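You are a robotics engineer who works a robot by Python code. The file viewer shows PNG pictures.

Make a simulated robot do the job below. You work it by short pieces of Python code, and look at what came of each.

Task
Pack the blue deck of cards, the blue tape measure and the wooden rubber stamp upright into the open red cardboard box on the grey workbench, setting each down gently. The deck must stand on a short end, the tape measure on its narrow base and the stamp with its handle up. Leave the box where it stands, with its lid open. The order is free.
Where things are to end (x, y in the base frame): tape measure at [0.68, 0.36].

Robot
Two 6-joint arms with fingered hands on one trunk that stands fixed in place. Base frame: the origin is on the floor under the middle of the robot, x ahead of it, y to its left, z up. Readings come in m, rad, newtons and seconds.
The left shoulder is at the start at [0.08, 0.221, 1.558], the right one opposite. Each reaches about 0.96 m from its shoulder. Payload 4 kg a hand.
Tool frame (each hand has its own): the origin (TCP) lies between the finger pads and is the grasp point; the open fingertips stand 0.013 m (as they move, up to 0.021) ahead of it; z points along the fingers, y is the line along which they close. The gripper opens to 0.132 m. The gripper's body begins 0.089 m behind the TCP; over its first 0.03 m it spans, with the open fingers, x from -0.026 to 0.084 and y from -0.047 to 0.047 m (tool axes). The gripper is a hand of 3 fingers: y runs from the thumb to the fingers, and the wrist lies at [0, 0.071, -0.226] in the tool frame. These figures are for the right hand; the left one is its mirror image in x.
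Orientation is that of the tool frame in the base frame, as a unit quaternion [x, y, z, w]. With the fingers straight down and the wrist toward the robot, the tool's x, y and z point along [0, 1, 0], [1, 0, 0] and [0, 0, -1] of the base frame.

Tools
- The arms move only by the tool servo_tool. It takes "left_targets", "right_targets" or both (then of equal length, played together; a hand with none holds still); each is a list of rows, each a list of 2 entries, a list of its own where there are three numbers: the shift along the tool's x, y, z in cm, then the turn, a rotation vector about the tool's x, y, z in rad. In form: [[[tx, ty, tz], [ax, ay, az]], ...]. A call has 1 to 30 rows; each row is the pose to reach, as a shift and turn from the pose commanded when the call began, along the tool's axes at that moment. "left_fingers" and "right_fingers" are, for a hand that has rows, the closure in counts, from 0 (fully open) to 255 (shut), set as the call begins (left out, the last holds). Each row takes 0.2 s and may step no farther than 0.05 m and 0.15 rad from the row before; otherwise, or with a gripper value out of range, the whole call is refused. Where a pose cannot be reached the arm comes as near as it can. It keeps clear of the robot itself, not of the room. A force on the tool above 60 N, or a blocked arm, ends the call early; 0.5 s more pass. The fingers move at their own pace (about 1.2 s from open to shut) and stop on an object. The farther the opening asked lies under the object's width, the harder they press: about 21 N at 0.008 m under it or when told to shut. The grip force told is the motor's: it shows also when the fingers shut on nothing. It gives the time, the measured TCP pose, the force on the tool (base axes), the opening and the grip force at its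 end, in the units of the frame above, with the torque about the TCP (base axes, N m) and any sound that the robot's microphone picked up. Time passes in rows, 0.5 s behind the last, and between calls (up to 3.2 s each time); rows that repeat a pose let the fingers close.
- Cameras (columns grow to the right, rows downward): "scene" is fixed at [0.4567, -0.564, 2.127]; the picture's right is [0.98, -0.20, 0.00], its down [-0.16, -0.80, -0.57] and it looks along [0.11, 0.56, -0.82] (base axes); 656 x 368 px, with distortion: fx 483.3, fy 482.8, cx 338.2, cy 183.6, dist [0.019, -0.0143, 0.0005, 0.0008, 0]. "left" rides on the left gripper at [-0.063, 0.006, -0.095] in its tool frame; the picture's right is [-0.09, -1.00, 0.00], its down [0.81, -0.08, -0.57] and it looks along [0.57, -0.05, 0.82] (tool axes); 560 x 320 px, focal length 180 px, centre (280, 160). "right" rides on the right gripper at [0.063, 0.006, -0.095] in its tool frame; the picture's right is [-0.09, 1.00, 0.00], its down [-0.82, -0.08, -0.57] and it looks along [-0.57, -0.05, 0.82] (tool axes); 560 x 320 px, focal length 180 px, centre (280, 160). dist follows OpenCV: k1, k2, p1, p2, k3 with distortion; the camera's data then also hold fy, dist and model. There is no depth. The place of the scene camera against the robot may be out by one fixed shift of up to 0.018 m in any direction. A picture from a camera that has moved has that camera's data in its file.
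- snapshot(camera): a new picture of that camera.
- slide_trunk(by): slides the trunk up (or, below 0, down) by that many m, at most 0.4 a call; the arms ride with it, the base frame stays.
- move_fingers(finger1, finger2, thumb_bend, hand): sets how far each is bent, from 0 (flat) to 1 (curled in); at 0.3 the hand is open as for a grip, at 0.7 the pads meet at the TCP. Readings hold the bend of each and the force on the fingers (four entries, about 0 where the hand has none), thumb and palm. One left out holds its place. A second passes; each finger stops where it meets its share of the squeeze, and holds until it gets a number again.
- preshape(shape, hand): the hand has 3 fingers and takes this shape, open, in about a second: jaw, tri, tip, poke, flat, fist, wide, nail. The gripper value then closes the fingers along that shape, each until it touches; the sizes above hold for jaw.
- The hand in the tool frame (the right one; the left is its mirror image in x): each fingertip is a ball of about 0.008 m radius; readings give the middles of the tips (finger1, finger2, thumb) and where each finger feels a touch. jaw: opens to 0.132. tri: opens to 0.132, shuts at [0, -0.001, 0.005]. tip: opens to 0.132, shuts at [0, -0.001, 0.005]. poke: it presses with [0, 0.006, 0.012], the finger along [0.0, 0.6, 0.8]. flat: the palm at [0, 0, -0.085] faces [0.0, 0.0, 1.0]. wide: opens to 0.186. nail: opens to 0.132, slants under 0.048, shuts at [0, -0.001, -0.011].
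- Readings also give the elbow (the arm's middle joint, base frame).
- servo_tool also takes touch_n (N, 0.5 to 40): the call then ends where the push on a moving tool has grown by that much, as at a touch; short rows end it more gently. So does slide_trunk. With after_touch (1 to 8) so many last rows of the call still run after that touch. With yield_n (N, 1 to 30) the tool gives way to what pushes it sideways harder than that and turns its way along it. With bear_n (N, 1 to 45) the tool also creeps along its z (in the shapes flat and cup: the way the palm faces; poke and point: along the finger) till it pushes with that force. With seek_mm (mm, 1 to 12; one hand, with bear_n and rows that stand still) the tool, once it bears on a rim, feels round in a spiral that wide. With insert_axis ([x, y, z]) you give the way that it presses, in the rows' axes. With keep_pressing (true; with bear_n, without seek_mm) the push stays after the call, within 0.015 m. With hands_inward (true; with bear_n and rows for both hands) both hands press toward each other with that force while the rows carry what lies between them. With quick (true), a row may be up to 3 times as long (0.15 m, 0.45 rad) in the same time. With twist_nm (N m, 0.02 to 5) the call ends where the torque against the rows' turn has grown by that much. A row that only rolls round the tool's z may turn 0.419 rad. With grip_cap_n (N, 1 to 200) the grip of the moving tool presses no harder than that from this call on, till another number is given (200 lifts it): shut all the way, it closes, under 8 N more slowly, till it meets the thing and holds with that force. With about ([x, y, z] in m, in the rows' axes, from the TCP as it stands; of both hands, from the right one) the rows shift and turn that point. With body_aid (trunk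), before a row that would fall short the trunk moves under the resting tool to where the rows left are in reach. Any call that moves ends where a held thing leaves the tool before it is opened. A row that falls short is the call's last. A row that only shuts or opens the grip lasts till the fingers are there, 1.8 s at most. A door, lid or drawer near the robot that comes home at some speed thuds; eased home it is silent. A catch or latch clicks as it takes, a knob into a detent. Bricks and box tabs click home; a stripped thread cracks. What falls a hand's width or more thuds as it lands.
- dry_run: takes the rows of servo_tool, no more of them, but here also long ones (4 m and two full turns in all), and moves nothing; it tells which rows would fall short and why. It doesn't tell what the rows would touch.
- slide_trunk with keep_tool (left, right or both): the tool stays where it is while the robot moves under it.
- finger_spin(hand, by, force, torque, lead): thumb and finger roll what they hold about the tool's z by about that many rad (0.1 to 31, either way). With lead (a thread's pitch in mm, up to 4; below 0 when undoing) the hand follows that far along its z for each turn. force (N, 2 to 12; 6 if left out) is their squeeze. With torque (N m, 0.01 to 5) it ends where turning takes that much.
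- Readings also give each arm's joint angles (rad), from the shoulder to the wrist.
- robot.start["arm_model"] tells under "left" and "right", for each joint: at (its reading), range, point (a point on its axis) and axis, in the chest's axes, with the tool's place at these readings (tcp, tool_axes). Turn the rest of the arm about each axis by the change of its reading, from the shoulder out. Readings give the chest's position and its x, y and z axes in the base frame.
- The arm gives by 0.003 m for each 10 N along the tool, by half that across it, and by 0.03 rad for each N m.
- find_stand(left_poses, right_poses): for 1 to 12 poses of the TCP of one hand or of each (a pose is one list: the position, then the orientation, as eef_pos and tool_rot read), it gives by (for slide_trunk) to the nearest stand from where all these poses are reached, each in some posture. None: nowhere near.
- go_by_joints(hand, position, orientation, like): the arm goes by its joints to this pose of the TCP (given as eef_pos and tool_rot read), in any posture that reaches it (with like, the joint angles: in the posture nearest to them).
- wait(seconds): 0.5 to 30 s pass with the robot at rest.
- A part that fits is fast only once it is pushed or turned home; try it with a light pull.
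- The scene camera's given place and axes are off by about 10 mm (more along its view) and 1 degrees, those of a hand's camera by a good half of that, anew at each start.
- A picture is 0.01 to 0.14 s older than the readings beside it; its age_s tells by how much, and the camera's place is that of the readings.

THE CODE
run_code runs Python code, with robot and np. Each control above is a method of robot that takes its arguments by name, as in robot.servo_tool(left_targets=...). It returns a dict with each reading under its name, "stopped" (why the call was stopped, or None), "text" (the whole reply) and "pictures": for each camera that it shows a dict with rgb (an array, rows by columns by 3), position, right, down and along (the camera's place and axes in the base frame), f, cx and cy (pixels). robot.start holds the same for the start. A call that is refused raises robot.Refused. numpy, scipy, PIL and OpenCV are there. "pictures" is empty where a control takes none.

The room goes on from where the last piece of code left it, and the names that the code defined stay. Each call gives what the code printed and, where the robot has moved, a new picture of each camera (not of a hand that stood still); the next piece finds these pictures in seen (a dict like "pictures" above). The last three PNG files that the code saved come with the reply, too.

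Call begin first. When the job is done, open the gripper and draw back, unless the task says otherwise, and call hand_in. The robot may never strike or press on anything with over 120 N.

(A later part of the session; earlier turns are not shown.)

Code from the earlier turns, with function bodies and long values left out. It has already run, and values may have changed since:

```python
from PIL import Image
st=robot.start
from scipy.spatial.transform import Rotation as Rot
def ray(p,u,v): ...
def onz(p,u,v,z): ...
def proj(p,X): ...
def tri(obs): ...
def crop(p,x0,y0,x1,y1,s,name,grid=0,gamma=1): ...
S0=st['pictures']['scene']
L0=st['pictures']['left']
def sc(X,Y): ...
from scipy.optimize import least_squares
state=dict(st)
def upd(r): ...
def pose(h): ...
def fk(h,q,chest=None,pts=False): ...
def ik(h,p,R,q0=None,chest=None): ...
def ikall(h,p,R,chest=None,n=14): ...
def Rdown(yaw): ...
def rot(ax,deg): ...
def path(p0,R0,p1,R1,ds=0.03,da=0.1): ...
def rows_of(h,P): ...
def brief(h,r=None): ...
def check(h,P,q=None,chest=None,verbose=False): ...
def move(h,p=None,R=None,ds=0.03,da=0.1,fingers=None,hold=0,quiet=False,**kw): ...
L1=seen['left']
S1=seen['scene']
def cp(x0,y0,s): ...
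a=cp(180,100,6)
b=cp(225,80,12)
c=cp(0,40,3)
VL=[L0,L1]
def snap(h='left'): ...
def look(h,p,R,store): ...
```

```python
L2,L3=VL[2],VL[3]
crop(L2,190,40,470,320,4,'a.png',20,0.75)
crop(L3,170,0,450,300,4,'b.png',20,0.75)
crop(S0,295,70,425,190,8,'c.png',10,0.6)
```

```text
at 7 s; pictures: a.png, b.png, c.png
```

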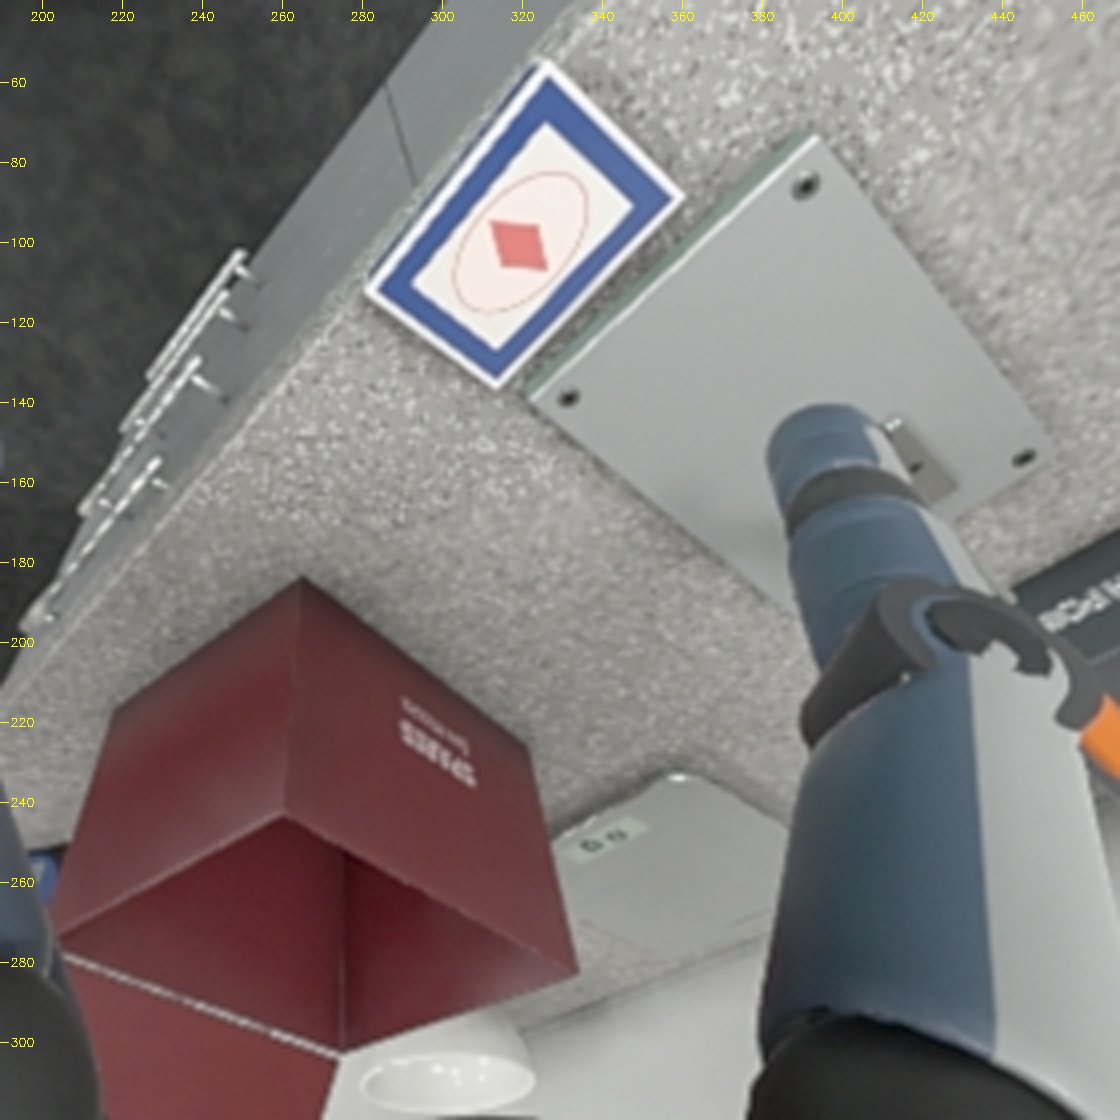

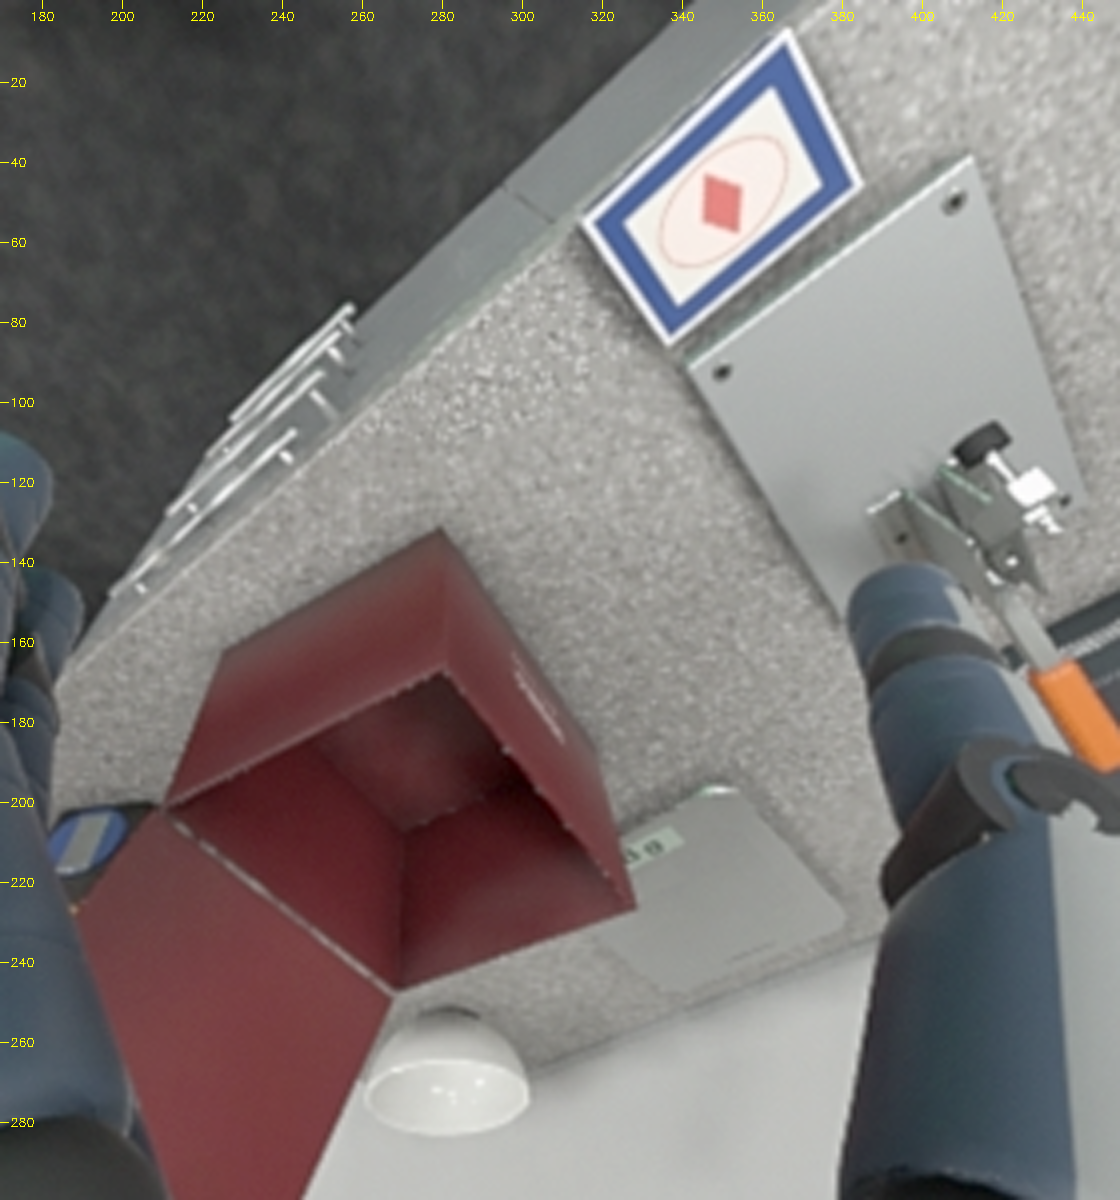

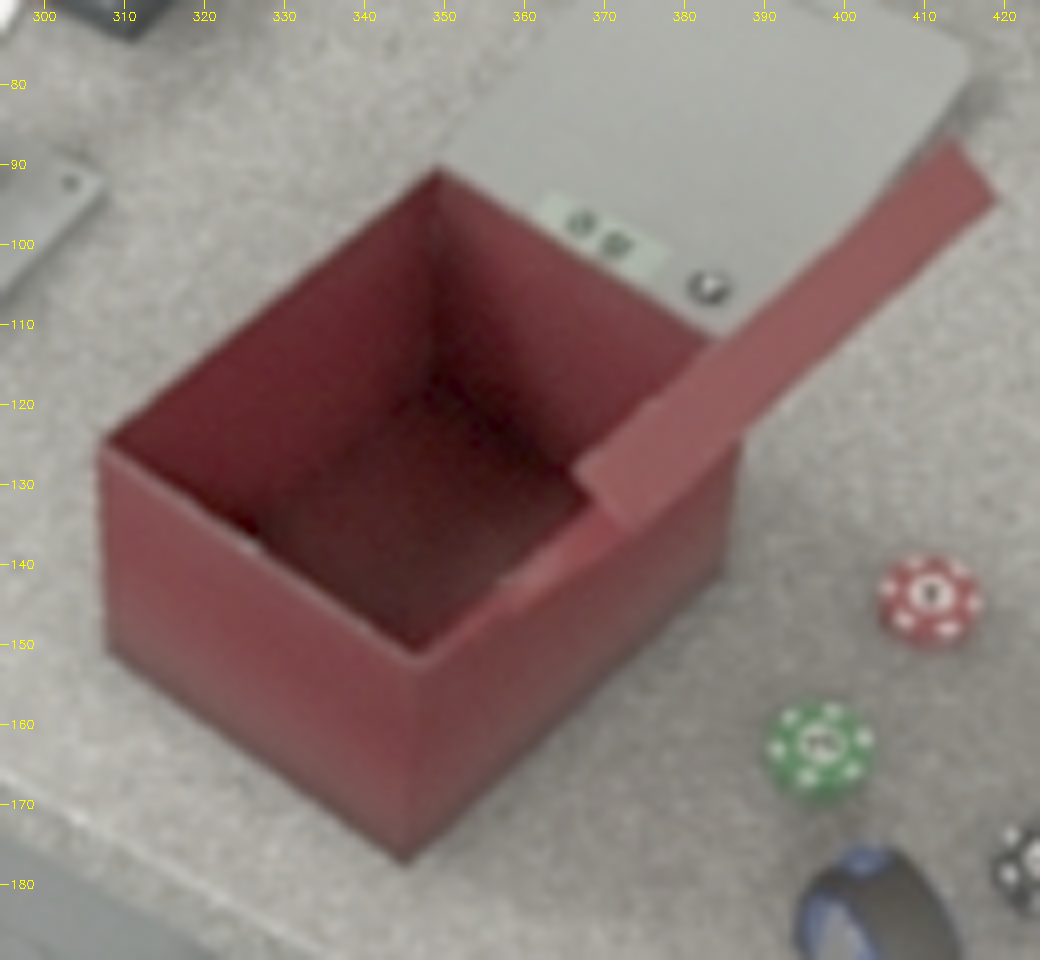

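```python
a1=cp(180,100,6);bs=cp(225,80,12);c0=cp(0,40,3);a2=cp(190,40,4);a3=cp(170,0,4);cs=cp(295,70,8)
for v in VL: v['cam']='left'
S0['cam']='scene';S1['cam']='scene'
OBS={
'bolt1':[(L0,*c0(46,123)),(L1,*a1(629,421)),(L2,*a2(805,186)),(L3,*a3(954,202)),(S0,*bs(269,374))],
'bolt2':[(L1,*a1(296,470)),(L2,*a2(569,398)),(L3,*a3(722,373)),(S0,*bs(572,536))],
'bolt3':[(L1,*a1(700,761)),(L2,*a2(1024,458)),(L3,*a3(1065,500))],
'boltI':[(L0,*c0(590,490)),(L1,*a1(1076,382)),(S0,*sc(37,252))],
'dFL':[(L1,*a1(446,160)),(L2,*a2(547,60)),(L3,*a3(789,27)),(S0,*bs(125,630))],
'dFR':[(L1,*a1(108,227)),(L2,*a2(364,291)),(L3,*a3(581,223)),(S0,*bs(402,772))],
'dBR':[(L1,*a1(214,418)),(L2,*a2(497,389)),(L3,*a3(670,347)),(S0,*bs(548,612))],
'dBL':[(L1,*a1(513,360)),(L2,*a2(685,196)),(L3,*a3(863,185)),(S0,*bs(280,478))],
'dc':[(L1,*a1(319,295)),(L2,*a2(519,246)),(L3,*a3(722,204)),(S0,*bs(337,622))],
'bFL0':[(L2,*a2(303,576)),(L3,*a3(440,527)),(S0,*cs(108,652))],
'bFR0':[(L2,*a2(113,713)),(L3,*a3(224,653)),(S0,*cs(405,868))],
'bBL0':[(L2,*a2(527,747)),(L3,*a3(596,750))],
'bFL1':[(L2,*a2(285,812)),(L3,*a3(444,669)),(S0,*cs(98,442))],
'bFR1':[(L2,*a2(48,948)),(L3,*a3(160,808)),(S0,*cs(418,664))],
'bBL1':[(L2,*a2(579,972)),(L3,*a3(637,908)),(S0,*cs(438,163))],
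'bBR1':[(L2,*a2(341,1056)),(L3,*a3(396,993))],
}
CAL={'left':np.zeros(6),'right':np.zeros(6),'scene':np.zeros(6)}
def corr(p,c=None):
    c=CAL[p['cam']] if c is None else c
    M=np.stack([p['right'],p['down'],p['along']],1)
    q=dict(p);q['position']=np.array(p['position'])+M@c[:3]
    M2=M@Rot.from_rotvec(c[3:]).as_matrix();q['right'],q['down'],q['along']=M2.T
    return q
def BA(OBS,extra=None,show=True):
    names=list(OBS);cams=['left','right','scene']
    X0=np.array([tri([(corr(p),u,v) for p,u,v in OBS[n]])[0] for n in names])
    def f(x):
        C=dict(zip(cams,x[:18].reshape(3,6)));X=x[18:].reshape(-1,3);r=[];cache={}
        for n,Xi in zip(names,X):
            for p,u,v in OBS[n]:
                if id(p) not in cache: cache[id(p)]=corr(p,C[p['cam']])
                r+=list((proj(cache[id(p)],Xi)[0]-(u,v))/0.6)
        for k in cams:
            s=(0.012,0.017) if k=='scene' else (0.005,0.01)
            r+=list(C[k][:3]/s[0])+list(C[k][3:]/s[1])
        if extra: r+=list(extra(dict(zip(names,X))))
        return np.array(r)
    s=least_squares(f,np.r_[np.concatenate([CAL[k] for k in cams]),X0.ravel()],loss='soft_l1',x_scale=0.01)
    for k,c in zip(cams,s.x[:18].reshape(3,6)): CAL[k]=c
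    PT=dict(zip(names,s.x[18:].reshape(-1,3)))
    if show:
        print(CAL)
        for n in names: print(n,PT[n],[round(float(np.linalg.norm(proj(corr(p),PT[n])[0]-(u,v))),1) for p,u,v in OBS[n]])
    return PT
PT=BA(OBS)
d=lambda a,b:round(float(np.linalg.norm(PT[a]-PT[b])),4)
print(d('dFL','dFR'),d('dBL','dBR'),d('dFL','dBL'),d('dFR','dBR'),d('bFL1','bFR1'),d('bBL1','bBR1'),d('bFL1','bBL1'),d('bFR1','bBR1'))
```

```text
{'left': array([-0.0045,  0.0009,  0.0008, -0.009 ,  0.0043,  0.0103]), 'right': array([ 0.,  0., -0., -0.,  0.,  0.]), 'scene': array([ 0.0124,  0.0031, -0.0028, -0.0057,  0.0159, -0.0114])}
bolt1 [0.4137 0.588  0.9172] [0.1, 0.3, 0.2, 0.3, 0.0]
bolt2 [0.4902 0.5139 0.9154] [0.2, 0.1, 0.2, 0.2]
bolt3 [0.5367 0.7114 0.9193] [0.2, 0.4, 0.4]
boltI [0.3257 0.6913 0.9167] [0.3, 0.4, 0.3]
dFL [0.367  0.4972 0.9218] [0.6, 0.2, 0.3, 0.1]
dFR [0.4351 0.4343 0.9205] [0.2, 0.2, 0.4, 0.2]
dBR [0.4799 0.4836 0.9211] [0.2, 0.1, 0.3, 0.1]
dBL [0.4119 0.5461 0.9201] [0.2, 0.3, 0.2, 0.3]
dc [0.4233 0.4902 0.9208] [0.3, 0.3, 0.0, 0.1]
bFL0 [0.588  0.3888 0.9046] [0.1, 0.2, 0.2]
bFR0 [0.6835 0.2621 0.9074] [0.3, 0.4, 0.2]
bBL0 [0.7468 0.5098 0.9057] [0.5, 0.5]
bFL1 [0.5892 0.3896 1.0304] [0.1, 0.2, 0.2]
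bFR1 [0.6845 0.2635 1.0324] [1.5, 1.0, 0.1]
bBL1 [0.7454 0.5101 1.0308] [0.1, 0.2, 0.0]
bBR1 [0.8378 0.383  1.034 ] [0.1, 0.1]
0.0927 0.0923 0.0665 0.0666 0.1581 0.1572 0.1973 0.1943
at 7 s; pictures: none, as the robot has not moved
```

```python
SC=corr(S0);ZT=0.905
for n,q,z in [('tape',(780,650),0.94),('stampknob',(972,668),0.97),('stampbase',(960,712),0.92),('corner',(903,860),ZT),('back',(1225,320),ZT),('green',(750,534),ZT+.003),('black',(864,593),ZT+.003),('red',(805,459),ZT+.003),('blue',(917,516),ZT+.003),('edge1',(0,355),ZT),('edge2',(560,670),ZT)]:
    print(n,onz(SC,*sc(*q),z))
crop(S0,380,160,480,240,12,'a.png',10,0.7)
for z in (1.15,1.17,1.19,1.21): print(z,[onz(SC,*cs(*q),z) for q in((572,468),(628,532),(950,138),(1000,200))])
```

```text
tape [0.8396 0.157  0.94  ]
stampknob [0.9613 0.0981 0.97  ]
stampbase [0.9611 0.0918 0.92  ]
corner [ 0.8871 -0.0099  0.905 ]
back [1.3224 0.4367 0.905 ]
green [0.8566 0.2872 0.908 ]
black [0.9282 0.2156 0.908 ]
red [0.9209 0.3526 0.908 ]
blue [0.9923 0.2799 0.908 ]
edge1 [0.2873 0.5874 0.905 ]
edge2 [0.6824 0.192  0.905 ]
1.15 [array([0.729 , 0.2454, 1.15  ]), array([0.7408, 0.215 , 1.15  ]), array([0.8975, 0.3717, 1.15  ]), array([0.9061, 0.3389, 1.15  ])]
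1.17 [array([0.7237, 0.2287, 1.17  ]), array([0.7352, 0.1989, 1.17  ]), array([0.8887, 0.3524, 1.17  ]), array([0.8971, 0.3203, 1.17  ])]
1.19 [array([0.7183, 0.212 , 1.19  ]), array([0.7296, 0.1828, 1.19  ]), array([0.8799, 0.3332, 1.19  ]), array([0.8882, 0.3017, 1.19  ])]
1.21 [array([0.713 , 0.1953, 1.21  ]), array([0.724 , 0.1668, 1.21  ]), array([0.8711, 0.3139, 1.21  ]), array([0.8792, 0.2831, 1.21  ])]
at 7 s; pictures: a.png
```

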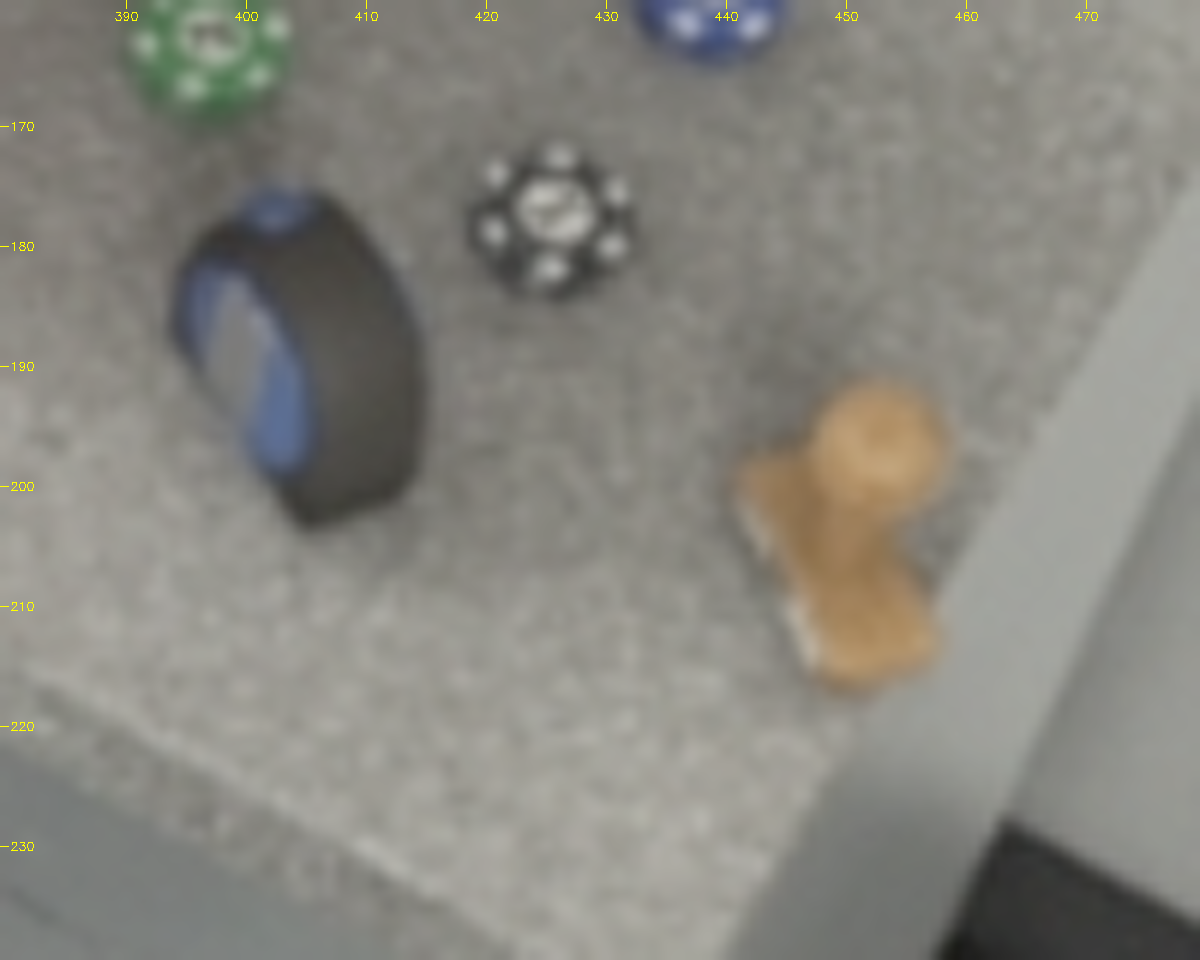

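```python
R0p=st['pictures']['right'];R0p['cam']='right'
crop(R0p,0,0,560,320,2,'a.png',20,0.7)
for q in((375,88),(352,223),(248,212),(180,130),(218,168),(185,60),(100,78)): print(q,onz(R0p,*q,0))
def armpts(h,q,chest=None):
    p,R,P=fk(h,q,chest,True);return dict(elbow=P[3],wrist=P[5],tcp=p)
ch=np.array(state['chest position'])
for dz in (0,-.1,-.2,-.3,-.4):
    for tilt in (0,10,20,30):
        R=rot([np.sin(np.radians(-160))*1,-np.cos(np.radians(-160)),0],-tilt)@Rdown(-160)
        q,e=ik('left',np.array([0.84,0.157,0.945]),R,[0,1,0,.5,0,-.5,2.8],ch+[0,0,dz])
        print(dz,tilt,R[:,2].round(2),q.round(2),round(e,3),armpts('left',q,ch+[0,0,dz])['wrist'])
```

```text
(375, 88) [ 1.1025 -0.4502  0.    ]
(352, 223) [ 1.143  -1.6682  0.    ]
(248, 212) [ 0.2014 -1.423   0.    ]
(180, 130) [-0.0724 -0.5968  0.    ]
(218, 168) [ 0.0791 -0.9158  0.    ]
(185, 60) [ 0.1131 -0.2228  0.    ]
(100, 78) [-0.3738 -0.263   0.    ]
0 0 [ 0.  0. -1.] [ 0.    0.98  0.    0.03  0.39 -0.17  3.  ] 0.119 [0.6848 0.2224 1.1698]
0 10 [ 0.16  0.06 -0.98] [-0.15  0.91  0.    0.21  2.17  0.43  1.26] 0.052 [0.6848 0.1325 1.1748]
0 20 [ 0.32  0.12 -0.94] [-0.17  0.87  0.    0.21  1.72  0.42  1.69] 0.04 [0.6672 0.1203 1.1512]
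0 30 [ 0.47  0.17 -0.87] [-0.19  0.83  0.    0.21  1.31  0.49  2.08] 0.036 [0.6465 0.1103 1.1252]
-0.1 0 [ 0.  0. -1.] [ 0.02  1.11  0.    0.03  0.35 -0.35  3.  ] 0.116 [0.7295 0.2318 1.1506]
-0.1 10 [ 0.16  0.06 -0.98] [-0.    1.08  0.    0.03  0.35 -0.17  3.  ] 0.109 [0.7188 0.2204 1.1288]
-0.1 20 [ 0.32  0.12 -0.94] [-0.18  1.08  0.    0.03  1.85  0.48  1.54] 0.005 [0.7098 0.1063 1.1315]
-0.1 30 [ 0.47  0.17 -0.87] [-0.21  1.03  0.    0.03  1.42  0.54  1.96] 0.014 [0.6892 0.0919 1.0994]
-0.2 0 [ 0.  0. -1.] [ 0.03  1.25  0.    0.03  0.3  -0.55  3.  ] 0.126 [0.7665 0.2388 1.1461]
-0.2 10 [ 0.16  0.06 -0.98] [ 0.01  1.23  0.    0.03  0.31 -0.38  3.  ] 0.126 [0.7604 0.2297 1.1269]
-0.2 20 [ 0.32  0.12 -0.94] [ 0.01  0.75  0.    0.92  0.2  -0.59  3.  ] 0.14 [0.709  0.2293 1.1076]
-0.2 30 [ 0.47  0.17 -0.87] [ 0.    0.61  0.    1.09  0.19 -0.43  3.  ] 0.135 [0.6701 0.2231 1.0788]
-0.3 0 [ 0.  0. -1.] [ 0.03  1.4   0.    0.03  0.26 -0.74  3.  ] 0.138 [0.7903 0.2413 1.1507]
-0.3 10 [ 0.16  0.06 -0.98] [ 0.    0.94  0.    0.96  0.11 -1.01  3.  ] 0.152 [0.742  0.2231 1.1437]
-0.3 20 [ 0.32  0.12 -0.94] [-0.01  0.78  0.    1.21  0.08 -0.91  3.  ] 0.148 [0.6981 0.217  1.1212]
-0.3 30 [ 0.47  0.17 -0.87] [-0.01  0.66  0.    1.34  0.08 -0.74  3.  ] 0.143 [0.6659 0.215  1.0912]
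-0.4 0 [ 0.  0. -1.] [ 0.02  1.56  0.    0.03  0.21 -0.9   3.  ] 0.147 [0.7984 0.239  1.1585]
-0.4 10 [ 0.16  0.06 -0.98] [-0.04  1.02  0.    1.15 -0.03 -1.27  3.  ] 0.154 [0.7234 0.1956 1.1537]
-0.4 20 [ 0.32  0.12 -0.94] [-0.05  0.89  0.    1.34 -0.05 -1.17  3.  ] 0.149 [0.6889 0.1909 1.1323]
-0.4 30 [ 0.47  0.17 -0.87] [-0.05  0.78  0.    1.47 -0.05 -1.01  3.  ] 0.144 [0.6607 0.1915 1.1039]
at 7 s; pictures: a.png
```

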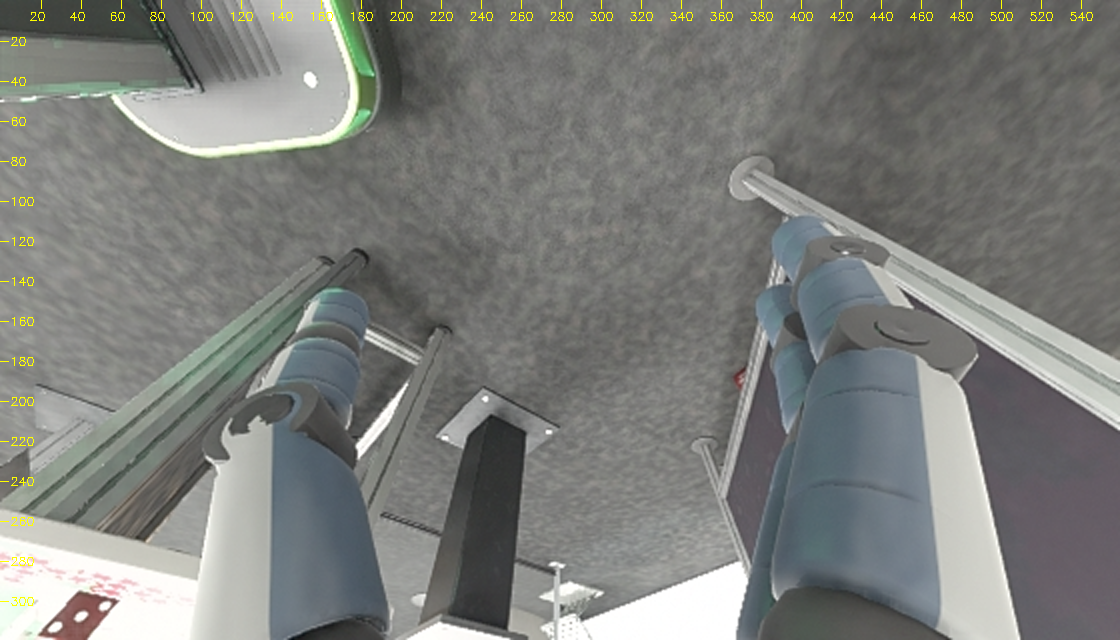

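```python
def Rtilt(yaw,tilt,head):
    # fingers down with yaw, then leaned so that the fingers point 'tilt' deg from vertical toward heading 'head'
    h=np.radians(head);return rot([np.sin(h),-np.cos(h),0],tilt)@Rdown(yaw)
q0=[0,1,0,.5,-0.3,-.8,-2.7]
for dz in (-.1,-.2,-.3,-.4):
    for tilt in (0,10,20):
        R=Rtilt(-160,tilt,20)
        q,e=ik('left',np.array([0.84,0.157,0.945]),R,q0,ch+[0,0,dz])
        A=armpts('left',q,ch+[0,0,dz])
        print('tape',dz,tilt,R[:,2].round(2),q.round(2),round(e,3),A['wrist'],A['elbow'])
for dz in (-.2,-.3,-.4,-.5):
  for yaw in (-160,-130,-100):
    for tilt in (35,45,60,75):
        R=Rtilt(yaw,tilt,-10)
        q,e=ik('left',np.array([0.96,0.095,0.95]),R,q0,ch+[0,0,dz])
        A=armpts('left',q,ch+[0,0,dz])
        if e<.004: print('stamp',dz,yaw,tilt,q.round(2),round(e,3),A['wrist'],A['elbow'])
```

```text
tape -0.1 0 [ 0.  0. -1.] [-0.13  1.07  0.    0.21 -0.49 -0.65 -2.37] 0.029 [0.7394 0.1384 1.1771] [0.4249 0.1781 1.3111]
tape -0.1 10 [ 0.16  0.06 -0.98] [-0.15  1.04  0.    0.21 -0.75 -0.56 -2.13] 0.009 [0.7281 0.122  1.1569] [0.419  0.1695 1.3005]
tape -0.1 20 [ 0.32  0.12 -0.94] [-0.18  0.86  0.    0.51 -0.92 -0.58 -2.03] 0.0 [0.7049 0.1079 1.1328] [0.3834 0.1664 1.2404]
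tape -0.2 0 [ 0.  0. -1.] [-0.13  1.21  0.    0.21 -0.41 -0.82 -2.47] 0.002 [0.7711 0.1332 1.1708] [0.4415 0.1754 1.26  ]
tape -0.2 10 [ 0.16  0.06 -0.98] [-0.15  0.92  0.    0.75 -0.48 -0.92 -2.49] 0.0 [0.7376 0.1198 1.1549] [0.3977 0.1725 1.1602]
tape -0.2 20 [ 0.32  0.12 -0.94] [-0.18  0.78  0.    0.94 -0.62 -0.85 -2.41] 0.0 [0.7049 0.1079 1.1328] [0.3668 0.1695 1.1182]
tape -0.3 0 [ 0.  0. -1.] [-0.13  1.14  0.    0.65 -0.33 -1.16 -2.63] 0.0 [0.7734 0.1328 1.1706] [0.434  0.1763 1.1352]
tape -0.3 10 [ 0.16  0.06 -0.98] [-0.15  0.97  0.    0.95 -0.42 -1.14 -2.62] 0.0 [0.7376 0.1198 1.1549] [0.4067 0.1711 1.0759]
tape -0.3 20 [ 0.32  0.12 -0.94] [-0.18  0.84  0.    1.13 -0.53 -1.05 -2.58] 0.0 [0.705  0.1079 1.1328] [0.3802 0.1671 1.0358]
tape -0.4 0 [ 0.  0. -1.] [-0.13  1.25  0.    0.71 -0.31 -1.33 -2.69] 0.0 [0.7734 0.1328 1.1706] [0.4454 0.1749 1.0758]
tape -0.4 10 [ 0.16  0.06 -0.98] [-0.15  1.09  0.    1.01 -0.39 -1.31 -2.69] 0.0 [0.7376 0.1198 1.1549] [0.4261 0.1681 1.0172]
tape -0.4 20 [ 0.32  0.12 -0.94] [-0.18  0.96  0.    1.2  -0.48 -1.22 -2.68] 0.0 [0.705  0.1079 1.1328] [0.4045 0.1627 0.9744]
stamp -0.3 -160 45 [-0.18  1.04  0.    0.54 -1.13 -0.37 -1.62] 0.0 [0.754  0.0954 1.0661] [0.4176 0.1584 1.1015]
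stamp -0.3 -160 60 [-0.19  0.92  0.    0.61 -1.96 -0.37 -0.74] 0.0 [0.7312 0.0995 1.0097] [0.3969 0.1622 1.0619]
stamp -0.3 -130 60 [-0.22  1.    0.    0.52 -1.46 -0.64 -0.77] 0.0 [0.7395 0.0717 1.0321] [0.4083 0.147  1.0873]
stamp -0.3 -130 75 [-0.22  1.02  0.    0.32 -2.03 -0.73 -0.06] 0.0 [0.7257 0.0741 0.9742] [0.4106 0.1461 1.0923]
stamp -0.3 -100 60 [-0.24  1.18  0.    0.25 -1.17 -0.83 -0.52] 0.0 [0.7552 0.0593 1.0627] [0.4314 0.1371 1.1493]
stamp -0.3 -100 75 [-0.24  1.01  0.    0.44 -1.41 -0.77 -0.2 ] 0.0 [0.733  0.0632 1.0083] [0.408  0.1421 1.089 ]
stamp -0.4 -160 35 [-0.18  1.23  0.    0.55 -0.6  -0.62 -2.21] 0.0 [0.7769 0.0914 1.0996] [0.4402 0.1544 1.0675]
stamp -0.4 -160 45 [-0.18  1.06  0.    0.79 -0.69 -0.55 -2.11] 0.0 [0.754  0.0954 1.0661] [0.4206 0.1579 1.0084]
stamp -0.4 -160 60 [-0.19  0.92  0.    0.9  -1.17 -0.37 -1.58] 0.0 [0.7312 0.0995 1.0097] [0.3965 0.1623 0.961 ]
stamp -0.4 -160 75 [-0.19  0.87  0.    0.83 -2.17 -0.41 -0.52] 0.0 [0.7236 0.1008 0.9492] [0.3855 0.1643 0.9438]
stamp -0.4 -130 45 [-0.22  1.19  0.    0.59 -0.91 -0.85 -1.49] 0.0 [0.7675 0.0667 1.0845] [0.4334 0.1421 1.052 ]
stamp -0.4 -130 60 [-0.22  0.99  0.    0.83 -1.11 -0.73 -1.23] 0.0 [0.7395 0.0717 1.0321] [0.4071 0.1473 0.985 ]
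stamp -0.4 -130 75 [-0.22  0.9   0.    0.83 -1.54 -0.64 -0.69] 0.0 [0.7257 0.0741 0.9741] [0.3907 0.1507 0.9558]
stamp -0.4 -100 60 [-0.24  1.11  0.    0.69 -0.93 -1.02 -0.92] 0.0 [0.7552 0.0592 1.0627] [0.4229 0.1392 1.0234]
stamp -0.4 -100 75 [-0.24  0.96  0.    0.82 -1.11 -0.88 -0.63] 0.0 [0.733  0.0632 1.0083] [0.4003 0.144  0.9741]
stamp -0.5 -160 35 [-0.18  1.36  0.    0.57 -0.5  -0.75 -2.34] 0.0 [0.7769 0.0914 1.0996] [0.4487 0.1528 1.0165]
stamp -0.5 -160 45 [-0.18  1.18  0.    0.84 -0.55 -0.69 -2.28] 0.0 [0.754  0.0954 1.0661] [0.4356 0.1551 0.9503]
stamp -0.5 -160 60 [-0.19  1.02  0.    1.01 -0.79 -0.48 -1.99] 0.0 [0.7312 0.0994 1.0097] [0.4133 0.1592 0.8923]
stamp -0.5 -160 75 [-0.19  0.92  0.    1.02 -1.57 -0.34 -1.16] 0.0 [0.7236 0.1008 0.9491] [0.3966 0.1622 0.8613]
stamp -0.5 -130 45 [-0.22  1.31  0.    0.64 -0.81 -0.95 -1.65] 0.0 [0.7676 0.0667 1.0844] [0.4432 0.1399 0.9959]
stamp -0.5 -130 60 [-0.22  1.09  0.    0.92 -0.94 -0.83 -1.46] 0.0 [0.7395 0.0717 1.0321] [0.4224 0.1438 0.9196]
stamp -0.5 -130 75 [-0.22  0.97  0.    0.99 -1.25 -0.68 -1.06] 0.0 [0.7257 0.0741 0.9741] [0.4036 0.1478 0.8782]
stamp -0.5 -100 60 [-0.24  1.22  0.    0.76 -0.85 -1.14 -1.08] 0.0 [0.7552 0.0592 1.0627] [0.4351 0.1363 0.9628]
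stamp -0.5 -100 75 [-0.24  1.05  0.    0.94 -0.98 -0.98 -0.86] 0.0 [0.733  0.0632 1.0083] [0.4146 0.1405 0.9034]
at 7 s; pictures: none, as the robot has not moved
```

```python
def plan(h,wps,chest=None,verbose=False,q=None):
    P=[];cur=pose(h)
    for p,R in wps:
        P+=path(*cur,np.array(p,float),R);cur=P[-1]
    return P,check(h,P,q,chest,verbose)
def run(h,P,fingers=None,hold=0,**kw):
    P=list(P)+[P[-1]]*hold
    while P:
        a={h+'_targets':rows_of(h,P[:30])};P=P[30:]
        if fingers is not None: a[h+'_fingers']=int(fingers)
        r=upd(robot.servo_tool(**a,**kw))
        if r['stopped']: break
    brief(h,r);return r
P,c=plan('left',[([0.48,0.25,1.19],Rtilt(-110,10,0)),([0.56,0.10,1.25],Rtilt(-100,25,0))]);print(c)
if c[1]<.002:
    run('left',P)
    r=upd(robot.slide_trunk(by=-0.2));brief('left',r);brief('right');print(state['chest position'])
```

```text
(array([-0.4732,  0.3479,  0.    ,  2.0683, -0.9897, -2.0071, -1.7486]), 0.0008, np.float64(0.071))
left t 11.0 p [0.5589 0.0987 1.251 ] y [-0.169 -0.983 -0.076] z [ 0.42  -0.002 -0.908] F [-0.6, 0.0, 0.1] w 0.1319 gf 0.0 q [-0.476, 0.34, 0.0, 2.086, -0.995, -2.011, -1.765] stop None
left t 14.0 p [0.558  0.0991 1.0508] y [-0.166 -0.983 -0.078] z [ 0.422  0.    -0.907] F [-0.7, 0.4, 0.1] w 0.1319 gf 0.1 q [-0.478, 0.342, 0.0, 2.084, -0.995, -2.011, -1.765] stop None
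right t 14.0 p [ 0.6006 -0.2203  0.7431] y [ 1.    -0.001 -0.001] z [-0.001 -0.001 -1.   ] F [-0.1, -0.4, -0.3] w 0.1321 gf 0.0 q [0.0, 0.682, 0.0, 0.641, 0.0, -2.019, 0.0] stop None
[0.0034, -0.0013, 1.3586]
at 14 s; pictures: scene, right, left
```

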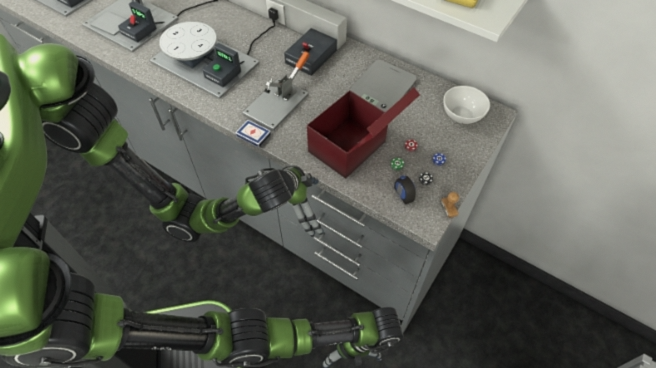

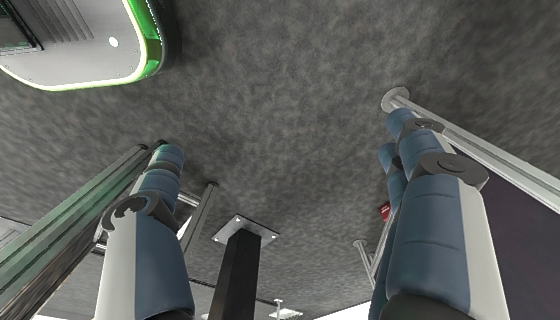

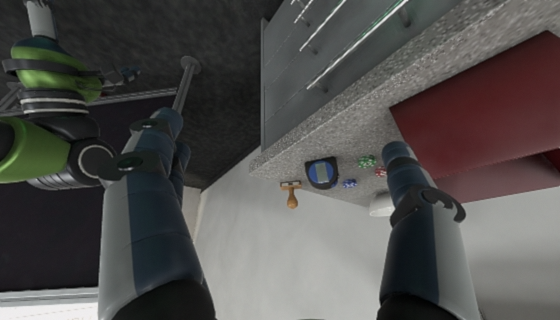

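```python
L4=seen['left'];L4['cam']='left';VL.append(L4);S2=seen['scene'];S2['cam']='scene'
def show_arm(h,P,q=None,chest=None):
    q=np.array(state[h+'_joint angles'] if q is None else q)
    for p,R in P:
        q,e=ik(h,p,R,q,chest)
    print(q.round(2),round(e,4),armpts(h,q,chest))
for wp in [([0.74,0.06,1.0],Rtilt(-110,35,10)),([0.84,0.0,1.03],Rtilt(-80,40,20)),([0.85,0.0,1.03],Rtilt(-80,45,10))]:
    P,c=plan('left',[wp]);print(c);show_arm('left',P)
```

```text
(array([-0.4459,  0.5914,  0.    ,  1.3734, -1.0402, -1.5117, -1.4583]), 0.0, np.float64(0.121))
[-0.45  0.59  0.    1.37 -1.04 -1.51 -1.46] 0.0 {'elbow': array([0.2965, 0.1149, 1.0686]), 'wrist': array([ 0.5946, -0.0278,  1.1645]), 'tcp': array([0.74, 0.06, 1.  ])}
(array([-0.4819,  1.245 ,  0.    ,  0.2116, -1.0196, -1.5585, -0.5881]), 0.0159, np.float64(0.373))
[-0.48  1.24  0.    0.21 -1.02 -1.56 -0.59] 0.0159 {'elbow': array([0.4051, 0.048 , 1.2745]), 'wrist': array([ 0.7022, -0.1074,  1.1974]), 'tcp': array([0.8289, 0.0058, 1.0329])}
(array([-0.4674,  1.2143,  0.    ,  0.252 , -1.0035, -1.4647, -0.5138]), 0.0, np.float64(0.517))
[-0.47  1.21  0.    0.25 -1.   -1.46 -0.51] 0.0 {'elbow': array([0.4051, 0.054 , 1.2633]), 'wrist': array([ 0.7051, -0.0974,  1.1895]), 'tcp': array([0.85, 0.  , 1.03])}
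at 14 s; pictures: none, as the robot has not moved
```

```python
L5=look('left',[0.74,0.06,1.0],Rtilt(-110,35,10),VL);L5['cam']='left';S3=snap('scene');S3['cam']='scene'
L6=look('left',[0.84,0.02,1.02],Rtilt(-85,45,20),VL)
if L6: L6['cam']='left'
Image.fromarray(np.vstack([v['rgb'] for v in (L5,L6)])).resize((1120,1280),Image.BICUBIC).save('a.png')
```

```text
left t 16.0 p [0.7388 0.0592 1.0009] y [-0.243 -0.928 -0.282] z [ 0.563  0.102 -0.82 ] F [-0.2, 0.5, 0.8] w 0.1319 gf 0.1 q [-0.454, 0.588, 0.0, 1.386, -1.044, -1.531, -1.456] stop None
not ok [-0.4766  1.2023  0.      0.2116 -1.1349 -1.5064 -0.5673] 0.0035 0.49
Traceback (most recent call last):
  File "code16", line 5, in <module>
    Image.fromarray(np.vstack([v['rgb'] for v in (L5,L6)])).resize((1120,1280),Image.BICUBIC).save('a.png')
                               ~^^^^^^^
TypeError: 'NoneType' object is not subscriptable
at 16 s; pictures: scene, left
```

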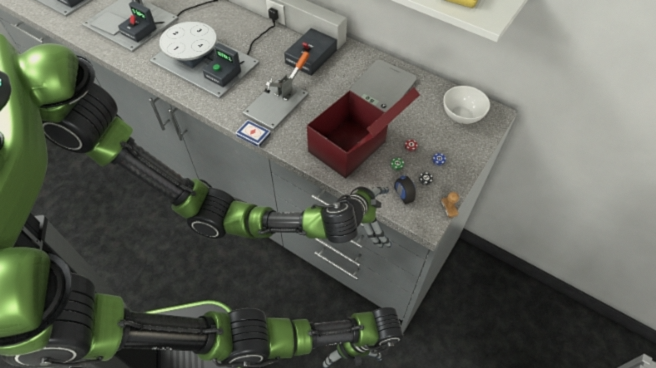

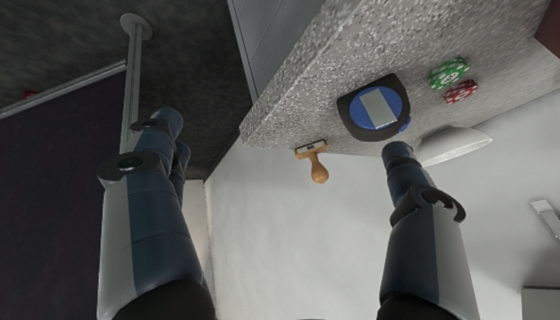

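```python
r=upd(robot.slide_trunk(by=-0.1,keep_tool='left'));brief('left',r);print(state['chest position'])
L6=look('left',[0.84,0.02,1.02],Rtilt(-85,45,20),VL)
if L6: L6['cam']='left'
L7=look('left',[0.83,0.06,1.06],Rtilt(-120,30,10),VL)
if L7: L7['cam']='left'
Image.fromarray(np.vstack([v['rgb'] for v in (L6,L7) if v])).resize((1120,1280),Image.BICUBIC).save('a.png')
```

```text
left t 18.3 p [0.7392 0.0596 1.0011] y [-0.245 -0.927 -0.283] z [ 0.565  0.101 -0.819] F [0.8, 0.2, 0.1] w 0.1319 gf 0.1 q [-0.452, 0.698, 0.0, 1.501, -1.045, -1.642, -1.649] stop None
[0.0048, -0.0005, 1.2602]
left t 20.5 p [0.8407 0.0193 1.0194] y [ 0.153 -0.97  -0.187] z [ 0.665  0.241 -0.707] F [-0.9, -0.1, 0.3] w 0.1319 gf 0.1 q [-0.482, 1.129, 0.0, 0.649, -1.145, -1.667, -0.901] stop None
left t 23.1 p [0.8295 0.0613 1.0594] y [-0.413 -0.852 -0.322] z [ 0.493  0.088 -0.865] F [0.1, 0.4, -0.4] w 0.1319 gf 0.1 q [-0.377, 1.007, 0.0, 1.101, -0.949, -1.484, -1.791] stop None
at 23 s; pictures: scene, right, left, a.png
```

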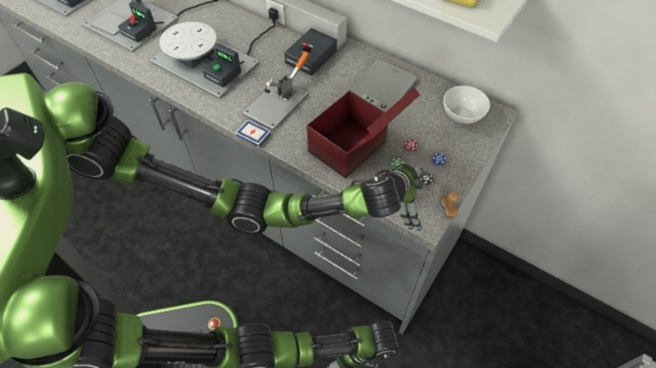

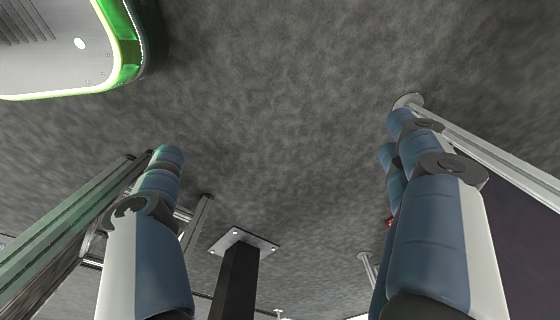

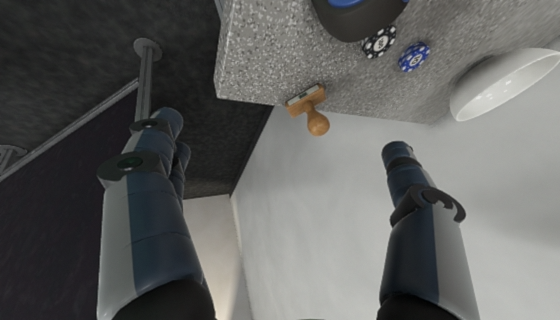

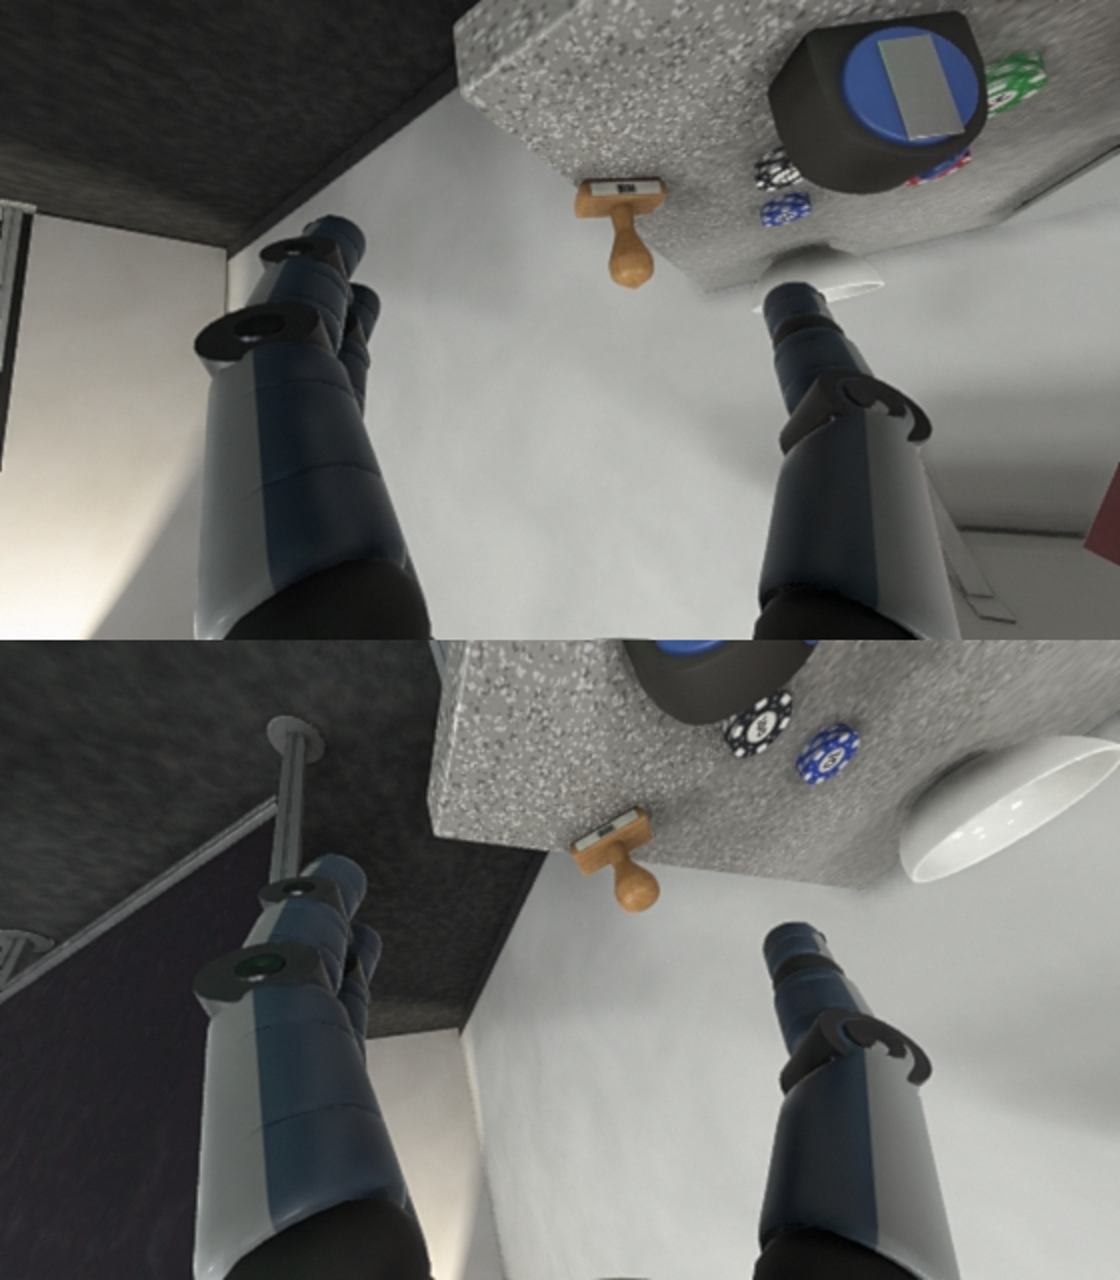

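```python
crop(L5,230,40,500,200,5,'a.png',10,0.7)
crop(L6,220,0,540,160,4,'b.png',10,0.7)
crop(L7,200,0,450,150,5,'c.png',10,0.7)
```

```text
at 23 s; pictures: a.png, b.png, c.png
```

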